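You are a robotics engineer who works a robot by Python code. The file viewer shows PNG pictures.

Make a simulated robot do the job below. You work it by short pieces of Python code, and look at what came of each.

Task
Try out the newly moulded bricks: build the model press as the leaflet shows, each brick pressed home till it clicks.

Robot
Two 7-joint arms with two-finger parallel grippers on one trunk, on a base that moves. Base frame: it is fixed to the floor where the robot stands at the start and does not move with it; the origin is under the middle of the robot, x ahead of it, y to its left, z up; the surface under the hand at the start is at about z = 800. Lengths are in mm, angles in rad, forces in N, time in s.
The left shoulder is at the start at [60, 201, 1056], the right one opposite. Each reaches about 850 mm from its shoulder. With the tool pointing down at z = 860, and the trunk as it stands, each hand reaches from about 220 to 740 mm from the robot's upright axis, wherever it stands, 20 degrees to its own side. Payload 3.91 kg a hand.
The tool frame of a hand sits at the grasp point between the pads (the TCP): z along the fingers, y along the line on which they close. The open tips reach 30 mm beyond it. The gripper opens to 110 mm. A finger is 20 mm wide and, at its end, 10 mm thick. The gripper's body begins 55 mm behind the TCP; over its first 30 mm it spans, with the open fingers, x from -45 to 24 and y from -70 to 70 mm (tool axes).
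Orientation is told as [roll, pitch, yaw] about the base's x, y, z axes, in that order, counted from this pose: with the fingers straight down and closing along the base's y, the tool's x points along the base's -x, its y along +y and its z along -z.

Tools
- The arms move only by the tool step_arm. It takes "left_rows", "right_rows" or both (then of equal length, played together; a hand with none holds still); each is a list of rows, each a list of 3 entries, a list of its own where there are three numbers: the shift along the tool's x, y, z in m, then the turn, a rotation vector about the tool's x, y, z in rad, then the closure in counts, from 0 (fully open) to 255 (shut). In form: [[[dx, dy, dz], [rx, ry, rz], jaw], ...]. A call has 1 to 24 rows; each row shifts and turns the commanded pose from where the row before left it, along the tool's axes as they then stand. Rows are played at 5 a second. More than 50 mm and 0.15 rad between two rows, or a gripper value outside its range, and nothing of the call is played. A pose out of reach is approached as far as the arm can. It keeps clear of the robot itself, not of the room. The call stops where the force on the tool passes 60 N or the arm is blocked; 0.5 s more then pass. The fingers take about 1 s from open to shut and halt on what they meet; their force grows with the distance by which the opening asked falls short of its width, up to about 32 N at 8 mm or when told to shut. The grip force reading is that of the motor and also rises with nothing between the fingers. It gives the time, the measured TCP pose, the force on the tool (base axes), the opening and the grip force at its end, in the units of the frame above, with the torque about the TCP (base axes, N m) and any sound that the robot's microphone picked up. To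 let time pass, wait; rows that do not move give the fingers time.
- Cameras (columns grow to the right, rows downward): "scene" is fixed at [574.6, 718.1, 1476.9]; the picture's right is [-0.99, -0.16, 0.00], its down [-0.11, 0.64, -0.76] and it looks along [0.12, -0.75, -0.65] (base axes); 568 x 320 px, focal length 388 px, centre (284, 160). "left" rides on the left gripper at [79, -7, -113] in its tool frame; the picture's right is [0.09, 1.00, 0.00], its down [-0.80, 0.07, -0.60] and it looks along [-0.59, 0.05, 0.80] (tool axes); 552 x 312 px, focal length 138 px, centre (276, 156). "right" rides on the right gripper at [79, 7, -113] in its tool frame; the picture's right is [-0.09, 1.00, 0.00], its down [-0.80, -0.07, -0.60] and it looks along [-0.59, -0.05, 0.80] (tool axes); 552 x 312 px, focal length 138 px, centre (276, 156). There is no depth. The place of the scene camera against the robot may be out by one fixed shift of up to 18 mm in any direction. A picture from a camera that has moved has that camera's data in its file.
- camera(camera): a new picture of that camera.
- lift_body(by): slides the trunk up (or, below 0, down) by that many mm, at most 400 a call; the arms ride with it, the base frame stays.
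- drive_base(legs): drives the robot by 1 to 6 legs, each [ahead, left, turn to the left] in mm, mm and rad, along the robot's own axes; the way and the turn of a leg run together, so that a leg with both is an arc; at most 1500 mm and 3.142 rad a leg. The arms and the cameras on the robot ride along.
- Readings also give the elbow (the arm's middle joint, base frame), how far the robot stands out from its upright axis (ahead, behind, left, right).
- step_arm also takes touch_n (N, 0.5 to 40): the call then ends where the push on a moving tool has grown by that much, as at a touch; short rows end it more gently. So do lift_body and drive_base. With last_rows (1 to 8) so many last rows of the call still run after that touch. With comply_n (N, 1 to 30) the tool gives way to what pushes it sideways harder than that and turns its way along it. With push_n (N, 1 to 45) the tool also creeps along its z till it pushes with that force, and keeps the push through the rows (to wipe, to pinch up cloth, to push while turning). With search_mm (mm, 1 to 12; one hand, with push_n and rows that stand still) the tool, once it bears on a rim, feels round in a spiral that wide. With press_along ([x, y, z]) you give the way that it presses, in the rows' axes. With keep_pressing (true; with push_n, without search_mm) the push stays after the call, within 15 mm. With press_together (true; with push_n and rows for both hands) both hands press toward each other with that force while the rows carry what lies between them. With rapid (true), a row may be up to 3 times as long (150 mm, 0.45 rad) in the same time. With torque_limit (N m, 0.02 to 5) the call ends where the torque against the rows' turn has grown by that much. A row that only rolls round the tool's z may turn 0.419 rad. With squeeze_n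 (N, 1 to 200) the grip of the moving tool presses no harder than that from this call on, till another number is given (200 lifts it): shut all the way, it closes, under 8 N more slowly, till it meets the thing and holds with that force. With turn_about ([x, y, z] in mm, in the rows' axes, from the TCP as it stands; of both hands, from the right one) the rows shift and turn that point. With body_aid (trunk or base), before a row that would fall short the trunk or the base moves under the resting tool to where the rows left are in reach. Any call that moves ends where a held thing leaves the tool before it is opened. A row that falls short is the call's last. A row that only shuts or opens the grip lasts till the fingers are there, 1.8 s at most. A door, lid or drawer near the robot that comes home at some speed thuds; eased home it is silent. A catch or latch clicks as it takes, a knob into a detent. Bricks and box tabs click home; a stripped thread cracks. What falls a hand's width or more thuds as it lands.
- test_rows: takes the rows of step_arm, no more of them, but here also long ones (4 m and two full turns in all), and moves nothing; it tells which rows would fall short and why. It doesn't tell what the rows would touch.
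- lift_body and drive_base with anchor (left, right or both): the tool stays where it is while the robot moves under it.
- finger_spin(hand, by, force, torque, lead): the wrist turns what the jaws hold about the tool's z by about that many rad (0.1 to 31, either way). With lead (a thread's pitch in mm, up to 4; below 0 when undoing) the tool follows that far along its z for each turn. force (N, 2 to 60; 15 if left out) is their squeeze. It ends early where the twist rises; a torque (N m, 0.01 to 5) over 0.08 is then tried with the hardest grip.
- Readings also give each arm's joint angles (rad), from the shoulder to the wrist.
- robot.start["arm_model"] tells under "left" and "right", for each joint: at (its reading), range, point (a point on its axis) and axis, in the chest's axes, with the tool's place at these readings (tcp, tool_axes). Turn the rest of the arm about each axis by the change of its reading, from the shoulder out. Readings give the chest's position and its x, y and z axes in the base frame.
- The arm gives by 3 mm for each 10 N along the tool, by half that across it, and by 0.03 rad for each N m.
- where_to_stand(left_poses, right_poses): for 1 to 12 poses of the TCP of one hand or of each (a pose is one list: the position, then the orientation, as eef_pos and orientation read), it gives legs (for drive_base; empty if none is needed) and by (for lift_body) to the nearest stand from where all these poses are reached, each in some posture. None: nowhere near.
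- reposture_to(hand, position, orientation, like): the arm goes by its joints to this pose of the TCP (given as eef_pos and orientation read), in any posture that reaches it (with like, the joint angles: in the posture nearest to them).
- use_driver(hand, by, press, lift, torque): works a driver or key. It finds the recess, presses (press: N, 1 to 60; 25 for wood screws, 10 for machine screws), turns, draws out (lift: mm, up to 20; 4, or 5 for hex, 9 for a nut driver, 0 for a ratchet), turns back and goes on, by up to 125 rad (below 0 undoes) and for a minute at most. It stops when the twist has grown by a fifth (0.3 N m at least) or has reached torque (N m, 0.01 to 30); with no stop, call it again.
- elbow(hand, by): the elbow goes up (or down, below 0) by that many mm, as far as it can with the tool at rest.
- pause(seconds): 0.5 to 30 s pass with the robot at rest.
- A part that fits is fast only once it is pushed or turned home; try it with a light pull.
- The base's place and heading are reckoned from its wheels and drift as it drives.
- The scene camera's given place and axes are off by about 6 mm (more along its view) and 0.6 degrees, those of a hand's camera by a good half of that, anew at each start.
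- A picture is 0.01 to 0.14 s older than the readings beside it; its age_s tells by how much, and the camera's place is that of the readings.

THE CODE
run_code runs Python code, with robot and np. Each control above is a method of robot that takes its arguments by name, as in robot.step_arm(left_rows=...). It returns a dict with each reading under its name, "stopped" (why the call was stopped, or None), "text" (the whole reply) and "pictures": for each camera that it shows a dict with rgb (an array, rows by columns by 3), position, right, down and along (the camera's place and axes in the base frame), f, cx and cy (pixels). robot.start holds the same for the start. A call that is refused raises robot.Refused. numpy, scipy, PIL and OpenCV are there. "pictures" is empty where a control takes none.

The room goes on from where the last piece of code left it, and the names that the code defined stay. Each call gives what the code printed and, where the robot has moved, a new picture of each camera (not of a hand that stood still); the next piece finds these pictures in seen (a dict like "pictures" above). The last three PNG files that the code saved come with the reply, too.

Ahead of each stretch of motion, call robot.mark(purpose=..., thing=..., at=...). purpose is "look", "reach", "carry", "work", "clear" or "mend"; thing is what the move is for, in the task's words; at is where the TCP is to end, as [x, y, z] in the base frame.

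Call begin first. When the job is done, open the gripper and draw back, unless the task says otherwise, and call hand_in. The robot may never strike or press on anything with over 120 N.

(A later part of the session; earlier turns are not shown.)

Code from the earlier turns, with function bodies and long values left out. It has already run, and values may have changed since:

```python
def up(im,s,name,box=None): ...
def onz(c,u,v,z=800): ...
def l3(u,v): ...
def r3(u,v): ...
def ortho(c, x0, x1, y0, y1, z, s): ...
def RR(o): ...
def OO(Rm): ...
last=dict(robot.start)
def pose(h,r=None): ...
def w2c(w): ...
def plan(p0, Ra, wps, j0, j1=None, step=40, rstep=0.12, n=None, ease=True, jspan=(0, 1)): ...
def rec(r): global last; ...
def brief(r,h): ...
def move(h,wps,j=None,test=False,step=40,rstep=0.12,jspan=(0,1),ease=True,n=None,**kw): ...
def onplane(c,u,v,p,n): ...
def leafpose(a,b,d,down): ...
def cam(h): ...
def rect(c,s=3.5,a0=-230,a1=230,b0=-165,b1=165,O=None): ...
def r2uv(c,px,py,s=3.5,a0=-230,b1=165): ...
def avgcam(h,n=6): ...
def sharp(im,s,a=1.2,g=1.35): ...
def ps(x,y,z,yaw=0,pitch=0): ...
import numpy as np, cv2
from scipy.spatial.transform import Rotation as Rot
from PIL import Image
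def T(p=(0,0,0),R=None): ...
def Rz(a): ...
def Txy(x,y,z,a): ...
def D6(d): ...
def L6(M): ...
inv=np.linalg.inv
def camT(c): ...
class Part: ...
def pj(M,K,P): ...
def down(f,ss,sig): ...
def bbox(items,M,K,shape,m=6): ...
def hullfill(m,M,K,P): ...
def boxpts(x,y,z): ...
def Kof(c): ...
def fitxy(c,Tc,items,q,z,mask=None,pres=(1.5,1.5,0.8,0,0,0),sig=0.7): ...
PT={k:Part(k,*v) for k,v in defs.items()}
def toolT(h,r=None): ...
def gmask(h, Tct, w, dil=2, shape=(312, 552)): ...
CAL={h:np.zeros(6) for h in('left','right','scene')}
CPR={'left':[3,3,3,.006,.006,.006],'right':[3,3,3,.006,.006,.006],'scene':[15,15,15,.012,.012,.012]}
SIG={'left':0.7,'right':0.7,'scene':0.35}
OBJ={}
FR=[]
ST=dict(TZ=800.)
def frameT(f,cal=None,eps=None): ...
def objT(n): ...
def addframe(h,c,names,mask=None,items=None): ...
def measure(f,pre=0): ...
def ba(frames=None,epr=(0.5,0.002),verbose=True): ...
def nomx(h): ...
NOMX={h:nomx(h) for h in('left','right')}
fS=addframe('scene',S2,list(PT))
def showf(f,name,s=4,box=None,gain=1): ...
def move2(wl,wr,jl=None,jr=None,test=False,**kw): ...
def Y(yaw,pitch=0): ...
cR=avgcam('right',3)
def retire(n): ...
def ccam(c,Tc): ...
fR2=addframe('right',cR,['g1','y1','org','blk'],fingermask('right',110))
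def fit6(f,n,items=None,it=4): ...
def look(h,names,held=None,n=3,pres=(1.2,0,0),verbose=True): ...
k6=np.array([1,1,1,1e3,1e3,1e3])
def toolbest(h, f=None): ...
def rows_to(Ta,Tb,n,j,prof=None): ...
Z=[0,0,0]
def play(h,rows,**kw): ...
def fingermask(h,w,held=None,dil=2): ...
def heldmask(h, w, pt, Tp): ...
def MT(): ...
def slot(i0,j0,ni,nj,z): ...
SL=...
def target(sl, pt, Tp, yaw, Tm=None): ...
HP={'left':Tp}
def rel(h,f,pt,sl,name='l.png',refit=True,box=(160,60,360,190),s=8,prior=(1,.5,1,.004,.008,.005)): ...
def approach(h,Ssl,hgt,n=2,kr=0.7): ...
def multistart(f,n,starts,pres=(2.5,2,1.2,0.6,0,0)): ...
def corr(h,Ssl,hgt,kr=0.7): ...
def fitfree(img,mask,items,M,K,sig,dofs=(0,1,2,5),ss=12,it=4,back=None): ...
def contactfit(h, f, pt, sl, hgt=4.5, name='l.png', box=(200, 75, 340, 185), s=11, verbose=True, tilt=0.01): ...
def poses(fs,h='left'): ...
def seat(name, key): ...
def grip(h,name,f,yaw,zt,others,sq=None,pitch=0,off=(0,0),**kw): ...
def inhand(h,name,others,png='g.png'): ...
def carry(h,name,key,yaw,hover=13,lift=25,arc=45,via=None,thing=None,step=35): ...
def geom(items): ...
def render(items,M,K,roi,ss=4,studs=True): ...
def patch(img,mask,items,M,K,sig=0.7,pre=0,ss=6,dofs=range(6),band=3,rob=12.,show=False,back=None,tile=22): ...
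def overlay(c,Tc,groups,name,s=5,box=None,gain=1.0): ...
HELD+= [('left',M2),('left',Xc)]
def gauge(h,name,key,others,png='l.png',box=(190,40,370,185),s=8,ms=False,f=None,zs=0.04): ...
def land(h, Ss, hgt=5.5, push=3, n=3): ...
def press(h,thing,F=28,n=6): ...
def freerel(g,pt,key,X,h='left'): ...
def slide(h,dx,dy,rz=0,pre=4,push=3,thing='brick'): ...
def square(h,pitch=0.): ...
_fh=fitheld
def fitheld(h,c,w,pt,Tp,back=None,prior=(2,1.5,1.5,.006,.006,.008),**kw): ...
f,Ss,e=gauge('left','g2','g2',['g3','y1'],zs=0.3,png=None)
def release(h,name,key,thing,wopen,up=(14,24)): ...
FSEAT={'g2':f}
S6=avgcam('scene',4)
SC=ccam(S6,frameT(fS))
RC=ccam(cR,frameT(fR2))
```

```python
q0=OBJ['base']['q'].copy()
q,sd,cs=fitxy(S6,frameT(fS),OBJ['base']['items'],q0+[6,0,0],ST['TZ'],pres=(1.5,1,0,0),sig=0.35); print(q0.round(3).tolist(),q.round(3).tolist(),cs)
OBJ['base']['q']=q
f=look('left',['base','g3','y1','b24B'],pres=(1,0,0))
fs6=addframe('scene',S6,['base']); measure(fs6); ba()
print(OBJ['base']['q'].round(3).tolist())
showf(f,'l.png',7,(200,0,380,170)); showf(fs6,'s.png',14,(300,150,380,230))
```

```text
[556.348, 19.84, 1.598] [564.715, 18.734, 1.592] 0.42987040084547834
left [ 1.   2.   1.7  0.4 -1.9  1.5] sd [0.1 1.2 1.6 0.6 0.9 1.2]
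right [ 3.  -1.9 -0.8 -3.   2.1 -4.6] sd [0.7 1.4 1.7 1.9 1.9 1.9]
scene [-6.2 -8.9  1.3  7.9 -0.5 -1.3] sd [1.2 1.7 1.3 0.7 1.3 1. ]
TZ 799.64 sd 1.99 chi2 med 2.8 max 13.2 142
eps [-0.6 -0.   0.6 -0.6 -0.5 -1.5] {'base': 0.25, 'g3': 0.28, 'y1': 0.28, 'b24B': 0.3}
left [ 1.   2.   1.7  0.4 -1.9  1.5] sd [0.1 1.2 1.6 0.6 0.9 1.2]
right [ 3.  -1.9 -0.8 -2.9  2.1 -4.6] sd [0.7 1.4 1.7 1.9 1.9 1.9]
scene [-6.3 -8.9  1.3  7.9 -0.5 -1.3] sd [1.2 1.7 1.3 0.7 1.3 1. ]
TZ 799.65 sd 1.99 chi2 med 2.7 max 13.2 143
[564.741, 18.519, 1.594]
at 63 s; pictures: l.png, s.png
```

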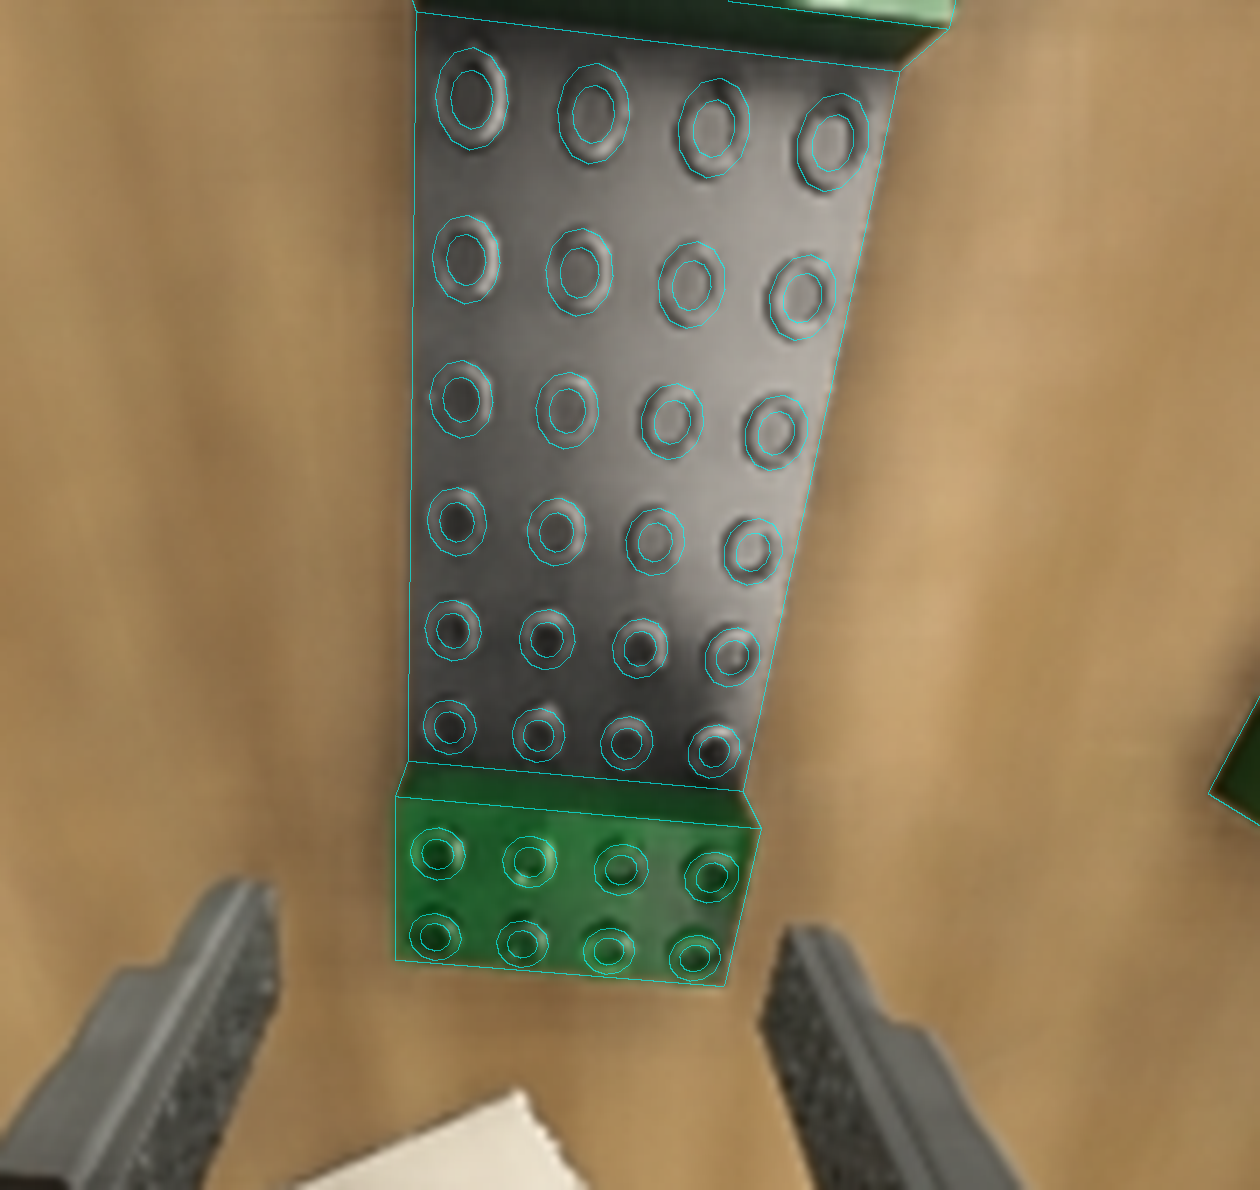

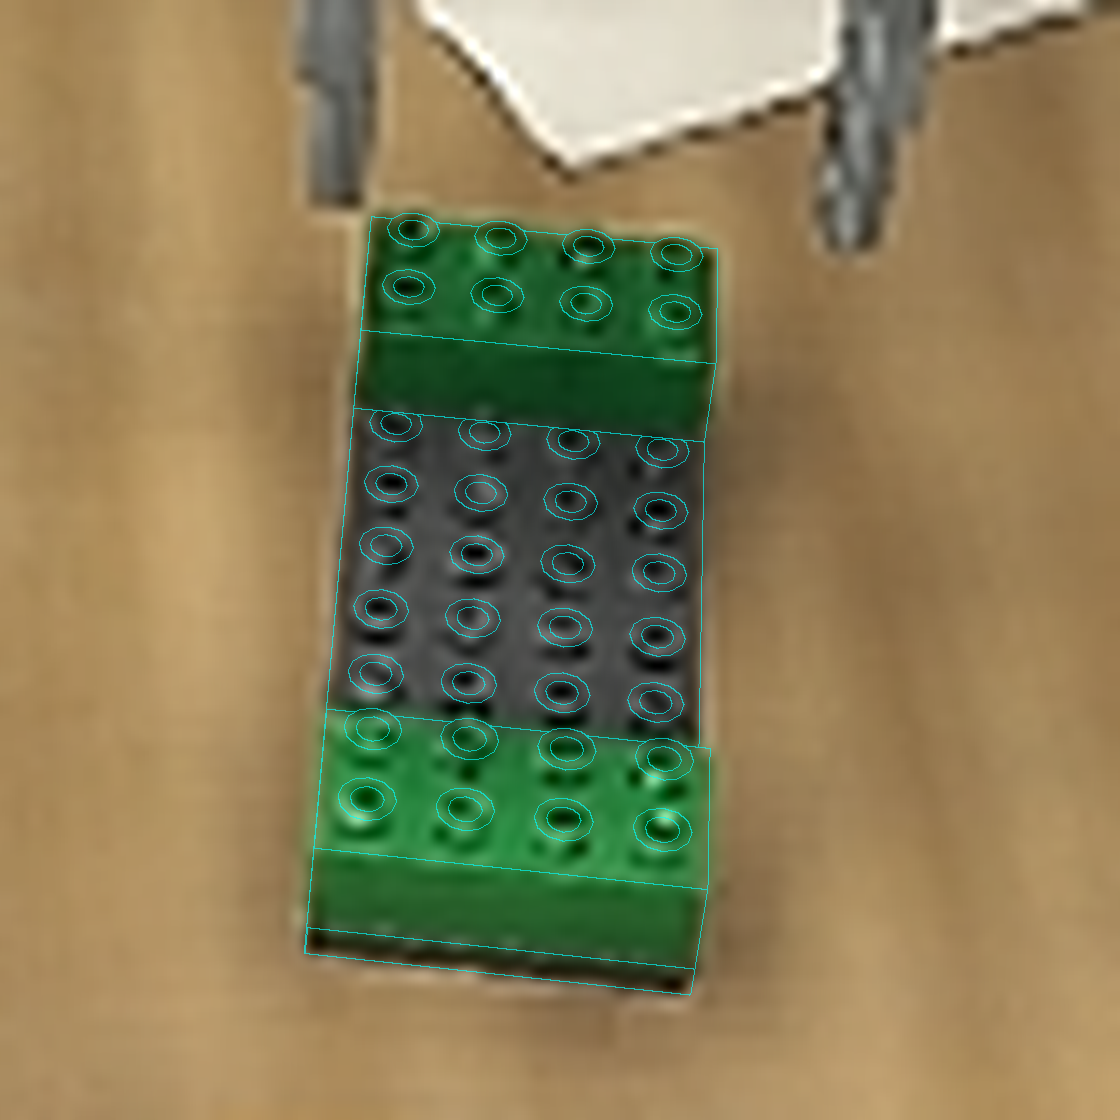

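```python
WS=[np.zeros(6)]
for g in FR: g['st']=0
def Wnow(): return D6(WS[-1])
def frameT(f,cal=None,eps=None):
    return D6(WS[f['st']])@camT(f['c'])@D6(CAL[f['h']])@D6(f['eps'])
_af=addframe
def addframe(h,c,names,mask=None):
    f=_af(h,c,names,mask); f['st']=0 if h=='scene' else len(WS)-1; return f
def pose(h,r=None):
    r=r or last; M=Wnow()@T(np.array(r[h+'_eef_pos'],float),RR(r[h+'_orientation'])); return M[:3,3],M[:3,:3]
def toolbest(h,f=None):
    Tt=toolT(h)
    if f is None: return Tt
    return Tt@D6(0.75*L6(inv(Tt)@frameT(f)@inv(NOMX[h]@D6(CAL[h]))))
def poses(fs,h='left'):
    for g in fs:
        Tt=frameT(g)@inv(NOMX[h]@D6(CAL[h])); Tr=g['tool']; print('BA',Tt[:3,3],OO(Tt[:3,:3])*1e3,' read',Tr[:3,3],OO(Tr[:3,:3])*1e3)
def Adj(M):
    Rm=M[:3,:3];t=M[:3,3];tx=np.array([[0,-t[2],t[1]],[t[2],0,-t[0]],[-t[1],t[0],0]]); return np.block([[Rm,tx@Rm],[np.zeros((3,3)),Rm]])
def ba(frames=None,epr=(0.55,0.0016),verbose=True):
    frames=frames or FR
    names=sorted({n for f in frames for n,o in f['obs'].items() if o is not None})
    hs=['left','right','scene']; oi={n:19+3*i for i,n in enumerate(names)}; fi0=19+3*len(names); si0=fi0+6*len(frames); nv=si0+6*len(WS)
    es=np.array([epr[0]]*3+[epr[1]]*3)
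    for it in range(3):
        A=np.zeros((nv,nv));b=np.zeros(nv);res=[]
        for i,h in enumerate(hs):
            s=slice(6*i,6*i+6);w=1/np.array(CPR[h])**2;A[s,s]+=np.diag(w);b[s]-=w*CAL[h]
        w=1/ST.get('TZs',6.)**2; A[18,18]+=w;b[18]-=w*(ST['TZ']-ST.get('TZ0',800))
        for k in range(len(WS)):
            s=slice(si0+6*k,si0+6*k+6); w=1/(np.array([12,12,0.7,.001,.001,.02])*(1 if k else 1e-4))**2; A[s,s]+=np.diag(w); b[s]-=w*WS[k]
        for h,Mc in HELD:
            i=hs.index(h); s=slice(6*i,6*i+6)
            def fn(x):
                X=NOMX[h]@D6(x)@Mc; p=X@[0,0,13,1]; a=X[:3,:2]; return np.array([p[1]/0.35,a[1,np.argmin(np.abs(a[1]))]/0.005])
            r=fn(CAL[h]); J=np.stack([(fn(CAL[h]+np.eye(6)[m]*1e-5)-r)/1e-5 for m in range(6)],1)
            A[s,s]+=J.T@J; b[s]-=J.T@r
        for n in names: A[oi[n]:oi[n]+3,oi[n]:oi[n]+3]+=np.diag([1e-4,1e-4,1.])
        for k,f in enumerate(frames):
            s=slice(fi0+6*k,fi0+6*k+6);w=1/(es if f['h']!='scene' else es*1e-3)**2;A[s,s]+=np.diag(w);b[s]-=w*f['eps']
            Tc=frameT(f); hi=hs.index(f['h'])
            for n,o in f['obs'].items():
                if o is None: continue
                To=objT(n); M=inv(Tc)@To; r=o[1]@L6(inv(o[0])@M)-o[2]; Ad=Adj(inv(M))
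                Ro=To[:3,:3].T; Jo=np.zeros((6,4));Jo[:3,0]=Ro[:,0];Jo[:3,1]=Ro[:,1];Jo[5,2]=1;Jo[2,3]=1
                J=o[1]@np.c_[-Ad,-Ad,Jo,-Adj(inv(To))]
                idx=np.r_[6*hi:6*hi+6,fi0+6*k:fi0+6*k+6,oi[n]:oi[n]+3,18,si0+6*f['st']:si0+6*f['st']+6]
                wt=(1/(1+(r/2.5)**2) if it else np.ones(6))*(0.25 if n[0]=='w' and f['h']!='scene' else 1)
                A[np.ix_(idx,idx)]+=(J.T*wt)@J;b[idx]-=(J.T*wt)@r;res.append(r@r)
        d=np.linalg.solve(A,b)
        for i,h in enumerate(hs): CAL[h]=CAL[h]+d[6*i:6*i+6]
        ST['TZ']+=d[18]
        for n in names: OBJ[n]['q']=OBJ[n]['q']+d[oi[n]:oi[n]+3]
        for k,f in enumerate(frames): f['eps']=f['eps']+d[fi0+6*k:fi0+6*k+6]
        for k in range(len(WS)): WS[k]=L6(D6(d[si0+6*k:si0+6*k+6])@D6(WS[k]))
    if verbose: print('cal',CAL['left']*k6,CAL['right']*k6,'TZ %.2f'%ST['TZ'],'drift',WS[-1]*k6,'chi2',np.median(res).round(1),np.max(res).round(1))
ba()
TH=0.2003
def UV(U,V): return np.array([(U+289)*np.cos(TH)-V*np.sin(TH),(U+289)*np.sin(TH)+V*np.cos(TH)])
def toUV(p): return np.array([p[0]*np.cos(TH)+p[1]*np.sin(TH)-289,-p[0]*np.sin(TH)+p[1]*np.cos(TH)])
def legto(U,V,th=TH):
    x,y,a=last['robot x, y, heading']; M=Wnow()@Txy(x,y,0,a); a=np.arctan2(M[1,0],M[0,0]); dt=th-a
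    d=Rz(-(a+dt/2))[:2,:2]@(UV(U,V)-M[:2,3])/np.sinc(dt/2/np.pi); return [float(d[0]),float(d[1]),float(dt)]
leg=legto(-200,-150); print(leg,last['left_elbow'],last['left_joint angles'])
q=OBJ['g3']['q']
robot.mark(purpose='reach',thing='green 2x4 brick',at=[round(q[0]),round(q[1]),837])
r=rec(robot.lift_body(by=85)); brief(r,'left')
r=rec(robot.drive_base(legs=[leg])); print(r['text'])
WS.append(WS[-1].copy())
```

```text
cal [ 1.   2.   1.6  0.5 -1.8  1.6] [ 3.  -1.9 -0.9 -3.1  2.1 -4.8] TZ 799.73 drift [ 0. -0.  0. -0. -0. -0.] chi2 2.8 12.7
[104.97253483786812, -135.46161213557488, 0.20230000000005194] [361.9, 162.5, 1204.5] [-0.284, 1.185, 0.335, 1.087, -0.686, 1.169, -0.738]
t 64.9 left [558.0, -45.8, 959.7] [-0.009, 0.003, -1.548] F [-0.2, 0.4, 0.4] T [-0.01, 0.0, 0.0] w 79.6 g 0.1 stop None
t: 66.9
left_eef_pos: [672.1, -57.3, 961.7]
left_orientation: [-0.01, 0.003, -1.349]
left_contact_force: [-0.2, -0.4, -0.4]
left_wrist_torque: [0.02, 0.0, -0.01]
left_width: 79.6
left_grasp_force: 0.1
left_joint angles: [-0.279, 1.187, 0.347, 1.091, -0.696, 1.171, -0.733]
left_elbow: [437.1, 108.5, 1290.4]
right_eef_pos: [548.4, -410.2, 1179.2]
right_orientation: [-0.005, 0.0, 0.695]
right_contact_force: [0.1, 0.5, -0.3]
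right_wrist_torque: [0.02, 0.01, -0.05]
right_width: 110.1
right_grasp_force: 0.0
right_joint angles: [-0.644, 0.017, -0.887, 1.731, -0.34, 1.319, -0.667]
right_elbow: [243.1, -417.1, 1461.6]
trunk travel left (down, up): [-586.0, 4.0]
robot x, y, heading: [109.9, -121.7, 0.197]
stands out: [616.0, 287.0, 288.0, 435.0]
chest position: [118.3, -122.5, 1141.4]
chest axes: [[0.9805, 0.1966, -0.0018], [-0.1966, 0.9805, 0.0009], [0.002, -0.0005, 1.0]]
at 67 s; pictures: scene, right, left
```

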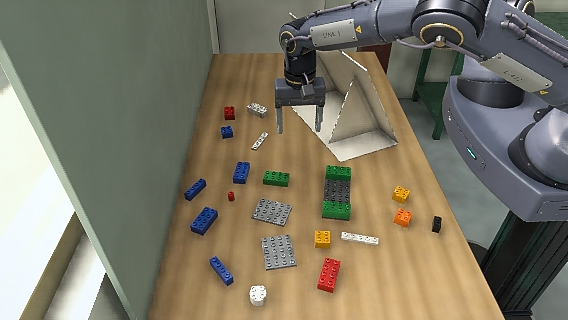

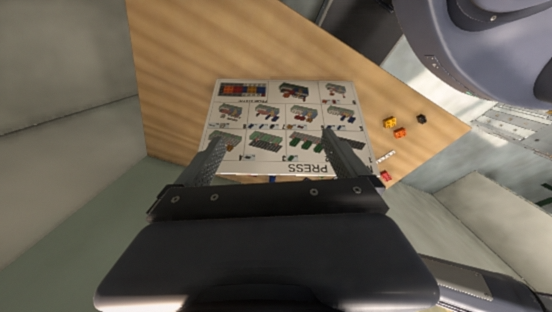

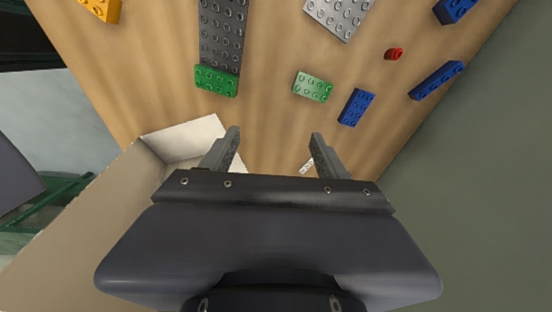

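```python
def relocate(h,names):
    f=look(h,names,pres=(2.5,2,1.2,0,0)); return f
f=relocate('left',['base','g3','b24B','b14A','grB','y1','rr','b24A'])
showf(f,'l.png',3,(60,0,500,190))
def hover(h,name,yaw,thing,w,z=872,via=None,pitch=0,step=38,off=(0,0),test=False,jspan=(0,0.8)):
    q=OBJ[name]['q']; Rg=Y(yaw,pitch); pg=np.array([q[0],q[1],z])+Y(yaw)@[off[0],off[1],0]-(Rg[:,2]*25-np.array([0,0,-25.]))
    wps=(via or [])+[(pg,Rg)]
    if test: return move(h,wps,j=w2c(w),step=step,rstep=0.13,test=True)
    robot.mark(purpose='reach',thing=thing,at=[round(pg[0]),round(pg[1]),836])
    return move(h,wps,j=w2c(w),step=step,rstep=0.13,jspan=jspan)
q=OBJ['g3']['q']; yaw=q[2]+np.pi/2
r=hover('left','g3',yaw,'green 2x4 brick',84)
f=look('left',['base','g3','b24B','grB','rr','b14A'],pres=(1,0,0))
showf(f,'l2.png',3,(60,0,500,190))
```

```text
cal [ 0.9  2.   1.6  0.5 -1.8  1.6] [ 3.  -1.9 -1.  -3.2  2.1 -4.8] TZ 799.73 drift [-1.8 -0.3 -0.3 -0.3 -0.1  7.7] chi2 2.9 32.8
eps [-0.  -0.1  0.1 -1.1  0.7  0.5] {'base': 0.16, 'g3': 0.27, 'b24B': 0.18, 'b14A': 0.21, 'grB': 0.29, 'y1': 0.28, 'rr': 0.19, 'b24A': 0.18}
t 68.7 left [725.0, -11.6, 872.5] [0.003, -0.001, -1.583] F [-0.4, -0.1, -0.8] T [0.01, 0.0, 0.01] w 83.7 g 0.1 stop None
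    ["left joints allow a turn about the tool's z of: [1.92, -4.538]"]
cal [ 0.9  2.   1.7  0.5 -1.7  1.7] [ 3.  -2.  -0.9 -3.2  2.1 -4.7] TZ 799.70 drift [-0.9 -0.6 -0.4 -0.1 -0.7  9. ] chi2 3.0 33.6
eps [ 0.2 -0.  -0.3  0.3  2.3  0.7] {'base': 0.49, 'g3': 0.27, 'b24B': 0.41, 'grB': 0.48, 'rr': 0.42, 'b14A': 0.21}
at 69 s; pictures: scene, left, l.png, l2.png
```

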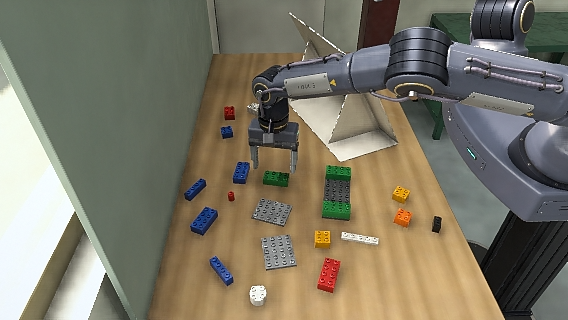

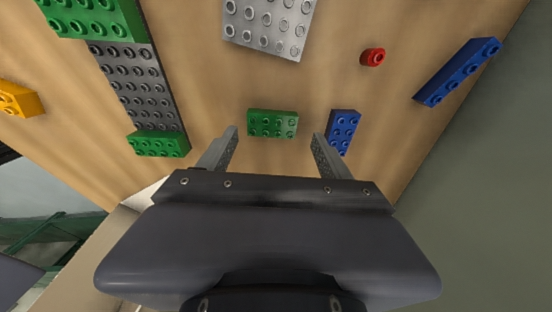

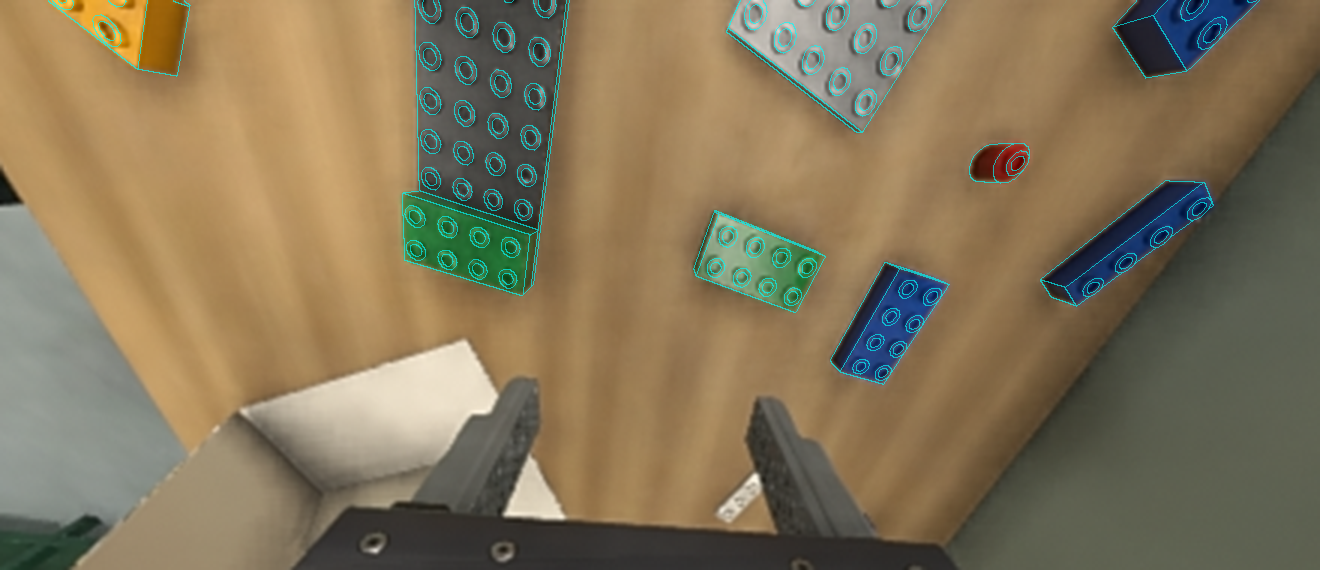

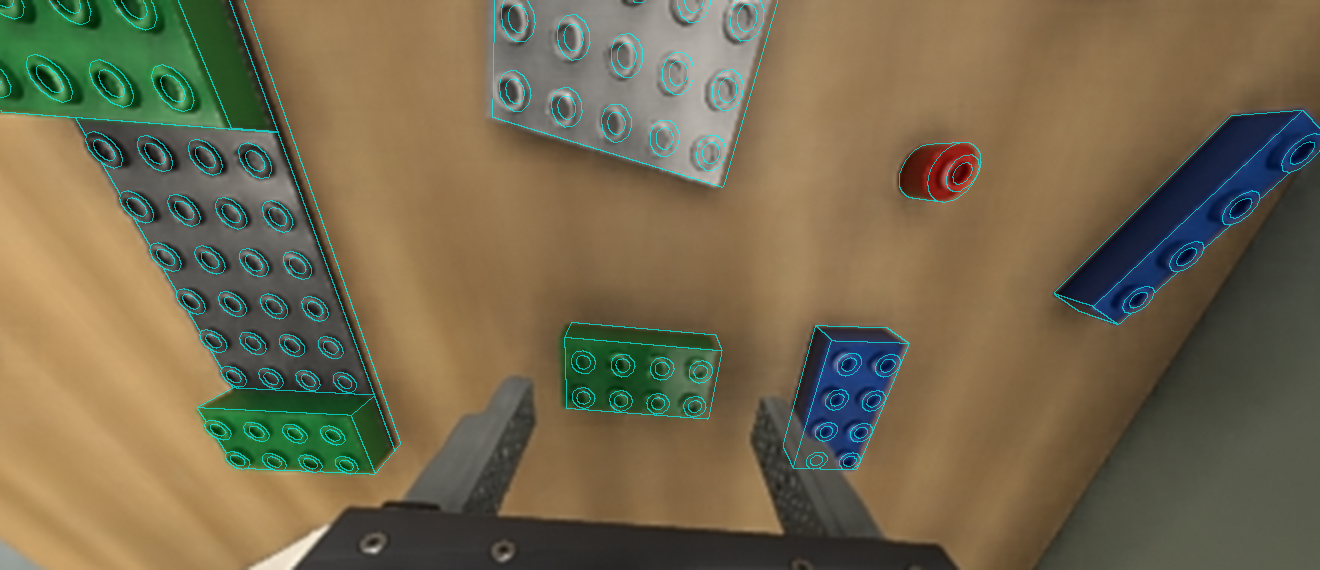

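```python
def gauge(h,name,key,others,png='l.png',box=(190,40,370,185),s=8,ms=False,f=None,zs=0.04,rad=42):
    pt=PT[name]
    if f is None:
        Xc=inv(NOMX[h]@D6(CAL[h]))@HP[h]
        f=look(h,['base']+others,held=(pt,HP[h]),pres=(1,0) if not ms else (2.5,2,1.5,1,0),verbose=False)
        HP[h]=NOMX[h]@D6(CAL[h])@Xc
    Tct=NOMX[h]@D6(CAL[h]); c=f['c']; K=Kof(c)
    Mm=inv(frameT(f))@MT(); items=f['items']['base']; M0=Mm.copy()
    mk=fingermask(h,f['w'],(pt,HP[h]),dil=1)
    Wp=np.diag(1/np.array([3,3,0.15,.001,.001,.03])**2)
    for pre in (0.7,0,0):
        o=patch(c['rgb'],mk,items,Mm,K,sig=SIG[h],pre=pre,ss=8)
        Mm=Mm@D6(np.linalg.solve(o[0]+Wp,o[1]-Wp@L6(inv(M0)@Mm)))
    Mg=Mm.copy()
    # then only what lies close round the held part
    hl=(render([(pt,np.eye(4))],inv(Tct)@HP[h],K,(0,0,552,312),1)==0).astype(np.uint8)
    near=cv2.distanceTransform(hl,cv2.DIST_L2,3)<rad
    for it in range(2):
        ol=patch(c['rgb'],mk&near,items,Mm,K,sig=SIG[h],ss=10,dofs=(0,1))
        if ol is None: break
        d=np.zeros(6); d[:2]=np.linalg.solve(ol[0][:2,:2]+np.eye(2)*4,ol[1][:2]-4*L6(inv(Mg)@Mm)[:2]); Mm=Mm@D6(d)
    Tp,cost,sd=fitheld(h,c,f['w'],pt,HP[h],back=(items,Mm),prior=(1,1,zs,.002,.002,.03 if pt.rnd else .01),pres=(0.6,0,0))
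    dh=L6(inv(HP[h])@Tp); HP[h]=Tp; Tm=Tct@Mm
    Ss=min([Tm@SL[key]@Txy(0,0,0,k*np.pi/2) for k in (range(4) if pt.nx==pt.ny else (0,2))],key=lambda S_:abs(L6(inv(S_)@Tp)[5]))
    e=L6(inv(Ss)@Tp); et=Ss[:3,:2]@e[:2]; f['Mm']=Mm; f['Xc']=inv(Tct)@Tp; f['et']=et[:2]
    print('model refit',L6(inv(M0)@Mg)*k6,'local',L6(inv(Mg)@Mm)[:2].round(2).tolist(),round(o[2],2),'| held change',(dh*k6)[[0,1,2,5]],round(cost,2))
    print('  OFF SLOT: tool x %.2f  tool y %.2f  height %.2f | tilt %.1f %.1f  turn %.1f mrad'%(et[0],et[1],e[2],*(e[3:]*1e3)))
    if png:
        a=overlay(c,Tct,[(items,Tm)],None,s,box,1.25); b=overlay(c,Tct,[([(pt,np.eye(4))],Tp)],None,s,box,1.25)
        hm=render([(pt,np.eye(4))],inv(Tct)@Tp,K,box,s)>0; hm=cv2.dilate(hm.astype(np.uint8),np.ones((3,3),np.uint8))>0
        keep=cv2.resize(mk[box[1]:box[3],box[0]:box[2]].astype(np.uint8),None,fx=s,fy=s,interpolation=cv2.INTER_NEAREST)>0
        a[hm|~keep]=b[hm|~keep]; Image.fromarray(a).save(png)
    return f,Ss,e
# check on the seated second brick
g=FSEAT['g2']; nb=[k for k in g['obs'] if k.startswith('base')][0]
sv=(OBJ['base'],HP['left']); OBJ['base']=OBJ[nb]; g['items']['base']=g['items'][nb]; HP['left']=NOMX['left']@D6(CAL['left'])@g['Xc']
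gauge('left','g2','g2',[],f=g,png=None); OBJ['base'],HP['left']=sv; g['items'].pop('base')
q=OBJ['g3']['q']
f=grip('left','g3',f,q[2]+np.pi/2,36,['base','b24B','grB','rr'])
r=carry('left','g3','g3',-1.55,thing='green 2x4 brick',hover=16,arc=42)
f,Ss,e=gauge('left','g3','g3',['y1','grB','org'])
```

```text
model refit [-0.  -0.1  0.8  0.   0.3 -0. ] local [-0.1, 0.05] 0.2 | held change [0. 0. 0. 0.] 0.15
  OFF SLOT: tool x -0.47  tool y 0.22  height -0.72 | tilt 4.8 -1.9  turn 1.5 mrad
t 70.9 left [722.1, -10.2, 836.9] [-0.005, 0.003, -1.582] F [0.3, 0.2, 0.0] T [0.05, -0.03, 0.0] w 62.4 g 31.9 stop None
    ["left joints allow a turn about the tool's z of: [1.92, -4.538]"]
held g3 in tool [-0.7, 0.27, 36.14] turn -1.568 cost 0.11 tool z 835.8
target [564.7  19.2 842.2] [   -2.6     2.4 -1544.7]
t 72.7 left [565.6, 16.9, 858.4] [-0.001, 0.002, -1.558] F [0.4, 1.0, 0.1] T [0.01, -0.04, -0.01] w 62.4 g 32.2 stop None
    ["left joints allow a turn about the tool's z of: [2.443, -5.236]"]
model refit [ 0.1  0.   0.3 -0.1 -0.4 -1.7] local [-0.01, -0.02] 0.19 | held change [-0.1 -0.1 -0.  -3.4] 0.15
  OFF SLOT: tool x 0.75  tool y 0.51  height 15.57 | tilt -0.6 2.2  turn -6.0 mrad
at 73 s; pictures: scene, left, g.png, l.png
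```

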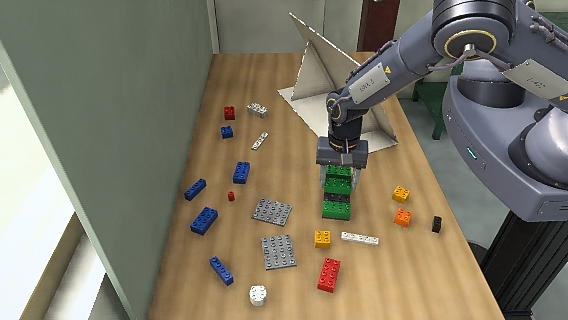

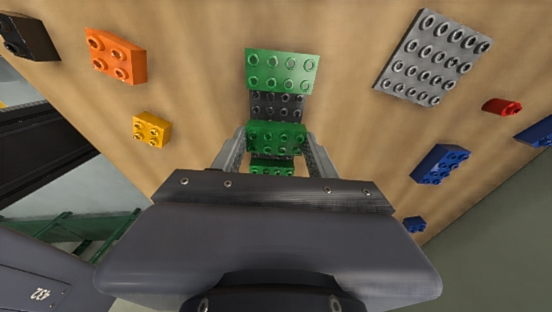

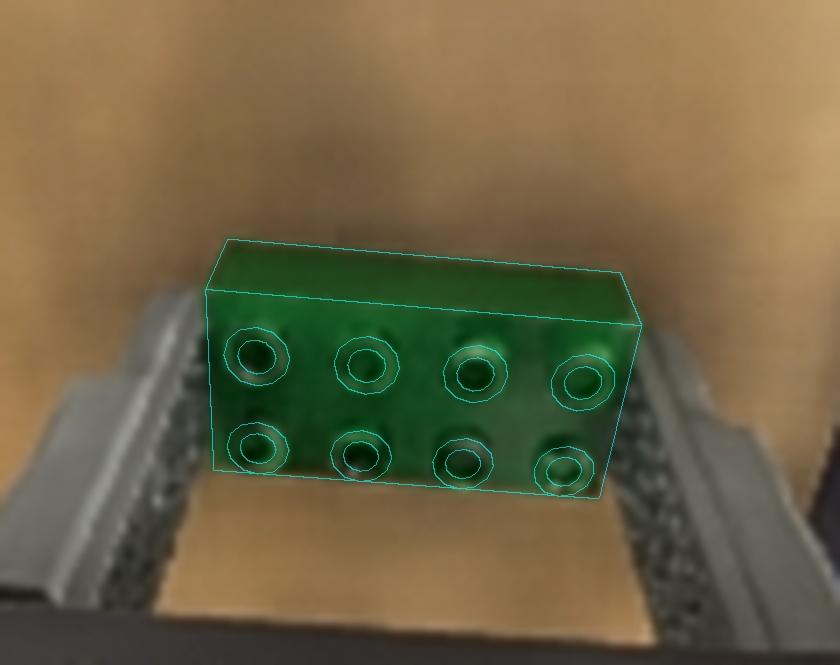

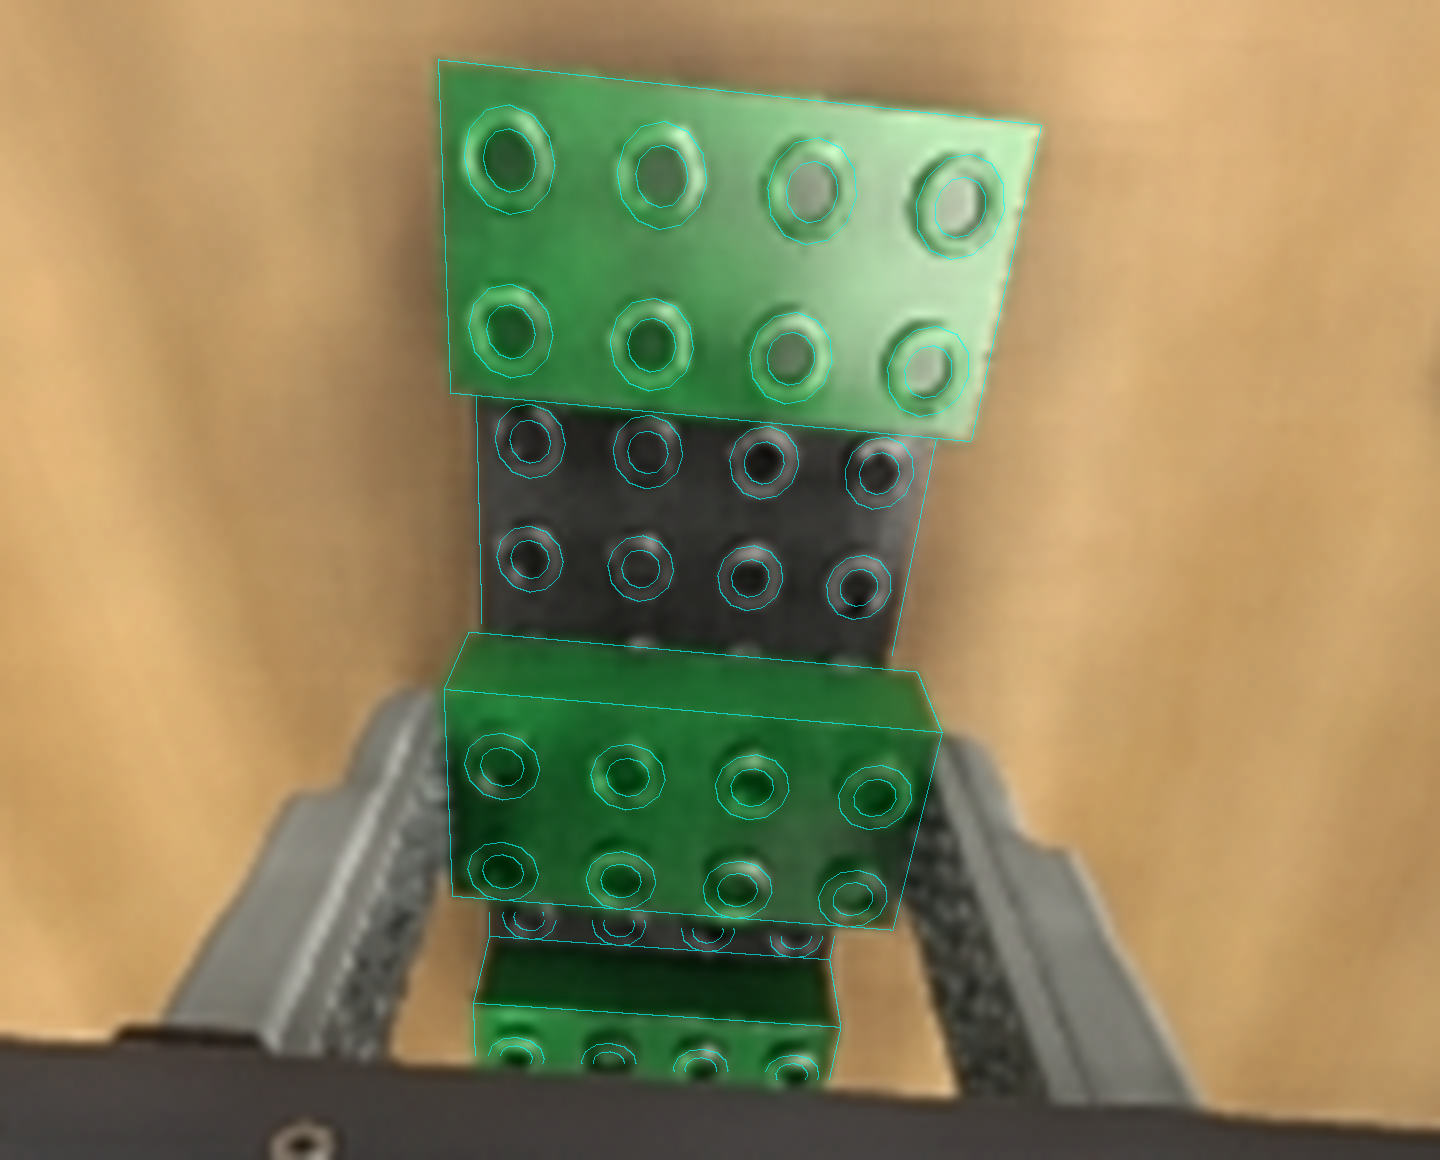

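```python
BIAS=np.array([-0.25,0.2])
def stepdown(h,Ss,hgt,bias=None,kr=None):
    b=BIAS if bias is None else np.array(bias)
    S2=T((b[0],b[1],0))@Ss; e=L6(inv(Ss)@HP[h])
    D=corr(h,S2,hgt,kr=(0.0 if np.abs(e[3:5]).max()<0.008 else 0.6) if kr is None else kr)
    dz=min(2.5,max(0.5,(e[2]-hgt)*0.6)); nz=-Ss[:3,2]; D1=T(D[:3,3]-nz*dz,D[:3,:3])
    return play(h,rows_to(np.eye(4),D1,1,255)+rows_to(D1,D,1,255))
r=stepdown('left',Ss,7.5)
f,Ss,e=gauge('left','g3','g3',['y1','grB','org'],png=None)
```

```text
t 73.5 left [564.6, 12.3, 849.6] [-0.001, 0.002, -1.558] F [0.5, -0.2, -0.7] T [0.0, 0.0, 0.06] w 62.4 g 31.9 stop None
    ["left joints allow a turn about the tool's z of: [2.443, -5.236]"]
model refit [-0.2  0.4  0.2  0.4 -0.  -3.3] local [-0.01, 0.03] 0.21 | held change [-0.  -0.  -0.  -0.2] 0.15
  OFF SLOT: tool x -1.65  tool y 0.37  height 6.05 | tilt -0.4 2.7  turn -6.0 mrad
at 74 s; pictures: scene, left
```

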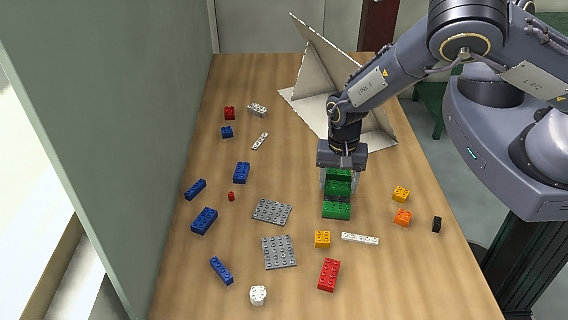

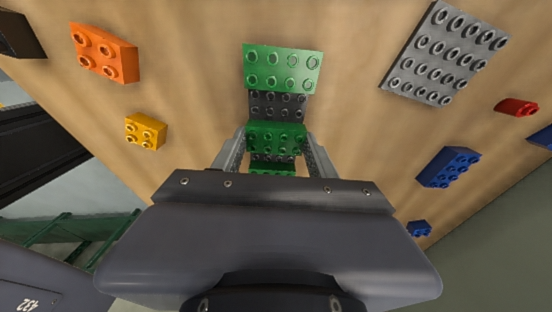

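```python
def sweep(h,f,e,bias=None,over=0.8,push=2.5,thing='brick',rz=0.):
    b=BIAS if bias is None else np.array(bias); d=b-f['et']; n=np.linalg.norm(d); u=d/max(n,1e-6)
    first=d*0.6; rest=d-first+u*(over if n>0.5 else 0)
    robot.mark(purpose='carry',thing=thing,at=(toolT(h)[:3,3]-[0,0,e[2]]).round().tolist())
    k=int(np.clip(np.ceil((e[2]-4.0)/1.1),1,4))
    rows=[[[first[0]/1000,first[1]/1000,0],[0,0,rz],255]]+[[Z,Z,255]]*k+[[[rest[0]/2000,rest[1]/2000,0],Z,255]]*2+[[Z,Z,255]]
    r=play(h,rows,push_n=push); return r
r=sweep('left',f,e,thing='green 2x4 brick',rz=-0.004)
f,Ss,e=gauge('left','g3','g3',['y1','grB','org'],png=None)
poses(FR[-3:])
```

```text
t 74.9 left [563.9, 15.0, 844.6] [0.0, 0.002, -1.549] F [0.3, -0.1, 3.6] T [-0.02, -0.03, -0.02] w 62.4 g 32.1 stop None
    ["left joints allow a turn about the tool's z of: [2.443, -5.236]"]
model refit [0.6 0.2 0.5 0.4 0.4 1.6] local [-0.03, 0.04] 0.24 | held change [-0.  -0.   0.   2.3] 0.14
  OFF SLOT: tool x -0.62  tool y 0.13  height 2.54 | tilt 0.7 2.9  turn 0.5 mrad
BA [564.9  20.  858.2] [   -0.3     3.4 -1549.5]  read [564.2  21.6 858.4] [   -0.2     1.9 -1548.8]
BA [564.4  17.3 848.5] [   -0.3     2.9 -1550.7]  read [563.3  17.2 849.6] [   -0.3     2.  -1549.6]
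BA [564.2  19.2 845.3] [   -0.      1.2 -1541.5]  read [562.7  20.1 844.6] [    0.7     2.1 -1541. ]
at 75 s; pictures: scene, left
```

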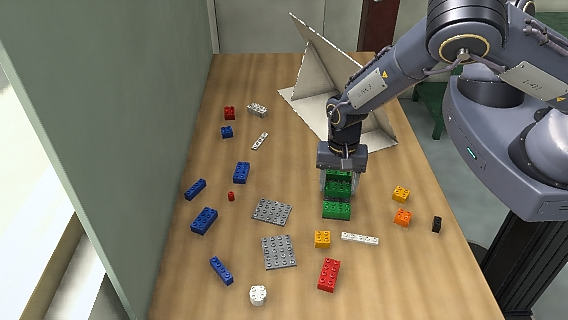

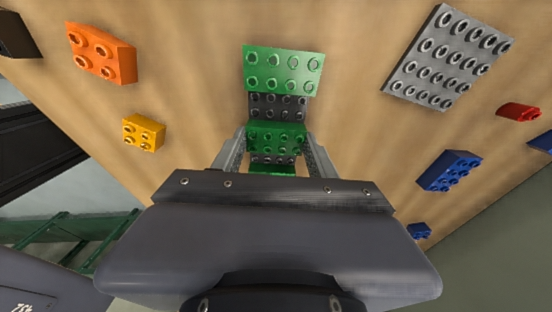

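```python
r=press('left','green 2x4 brick',33,6)
f,Ss,e=gauge('left','g3','g3',['y1','grB','org'],png=None); FSEAT['g3']=f
```

```text
t 76.3 left [564.8, 15.2, 842.0] [0.0, 0.0, -1.549] F [-3.3, 0.0, 33.0] T [-0.01, 0.22, -0.04] w 62.4 g 32.1 stop None
    ["left joints allow a turn about the tool's z of: [2.443, -5.236]", 'heard: click']
mean [-2.5, 0.05, 24.08]
model refit [ 0.6  0.2  0.3  0.2 -1.2 -0.2] local [0.02, 0.02] 0.2 | held change [-0.1  0.  -0.   1.8] 0.15
  OFF SLOT: tool x -0.68  tool y 0.28  height -1.05 | tilt 3.0 1.3  turn 2.8 mrad
at 76 s; pictures: scene, left
```

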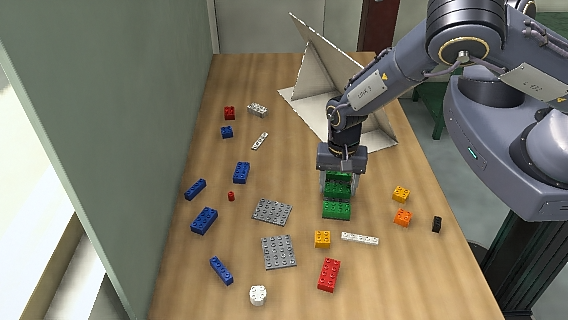

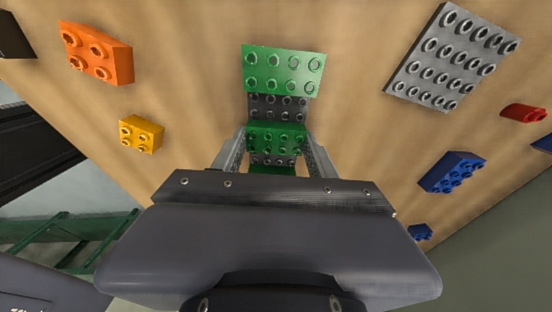

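```python
def leave(h,name,key,thing,wopen,up=(12,20)):
    q0=OBJ['base']['q'].copy(); r=release(h,name,key,thing,wopen,up); return r
def modelcheck(png=None):
    # model's place in the fixed camera, as a first guess for the hand camera
    c=robot.camera(camera='scene')['pictures']['scene']; q0=OBJ['base']['q'].copy()
    q,sd,cs=fitxy(c,frameT(fS),OBJ['base']['items'],q0,ST['TZ'],pres=(2,1.5,1,0,0),sig=0.35)
    print('model in scene picture',q.round(3).tolist(),'moved',(q-q0).round(3).tolist(),'cost %.2f'%cs)
    if png: overlay(c,frameT(fS),[(OBJ['base']['items'],Txy(q[0],q[1],ST['TZ'],q[2]))],png,10,(290,130,390,230))
    return q
r=leave('left','g3','g3','green 2x4 brick',74)
q=OBJ['grA']['q']; p0,Ra=pose('left')
r=hover('left','grA',q[2]-np.pi,'grey 4x5 plate',80,z=858,via=[(np.array([610,95,892.]),Y(-1.42)),(np.array([668,200,878.]),Y(-1.26))])
OBJ['base']['q']=modelcheck('s.png')
f=look('left',['base','grA','grB','red','y2','b14B','rr','b24A','wr'],pres=(1,0,0))
print(OBJ['grA']['q'].round(3).tolist(),OBJ['base']['q'].round(3).tolist())
showf(f,'l.png',3,(40,0,520,200))
```

```text
t 78.1 left [564.5, 15.4, 876.9] [-0.004, 0.002, -1.548] F [0.0, -1.0, -0.4] T [0.02, -0.02, 0.0] w 74.5 g 0.0 stop None
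    ["left joints allow a turn about the tool's z of: [2.443, -5.236]"]
t 80.2 left [677.7, 209.0, 857.1] [0.006, -0.004, -1.246] F [0.9, -0.4, -0.3] T [-0.02, 0.03, -0.03] w 79.1 g 0.0 stop None
    ["left joints allow a turn about the tool's z of: [2.094, -4.887]"]
model in scene picture [563.792, 20.241, 1.598] moved [-0.934, 1.42, 0.003] cost 0.50
cal [ 0.9  1.9  1.7  0.8 -1.1  0.7] [ 2.8 -1.9 -0.7 -3.2  2.7 -5.6] TZ 799.61 drift [-0.6  1.2 -0.3  0.4 -0.3  7.5] chi2 3.2 33.5
eps [ 0.8  0.   0.3  1.6  0.5 -1.6] {'base': 0.17, 'grA': 0.34, 'grB': 0.29, 'red': 0.46, 'y2': 0.46, 'b14B': 0.25, 'b24A': 0.33, 'wr': 0.44}
[676.944, 212.575, 1.907] [563.459, 19.5, 1.603]
at 80 s; pictures: scene, left, s.png, l.png
```

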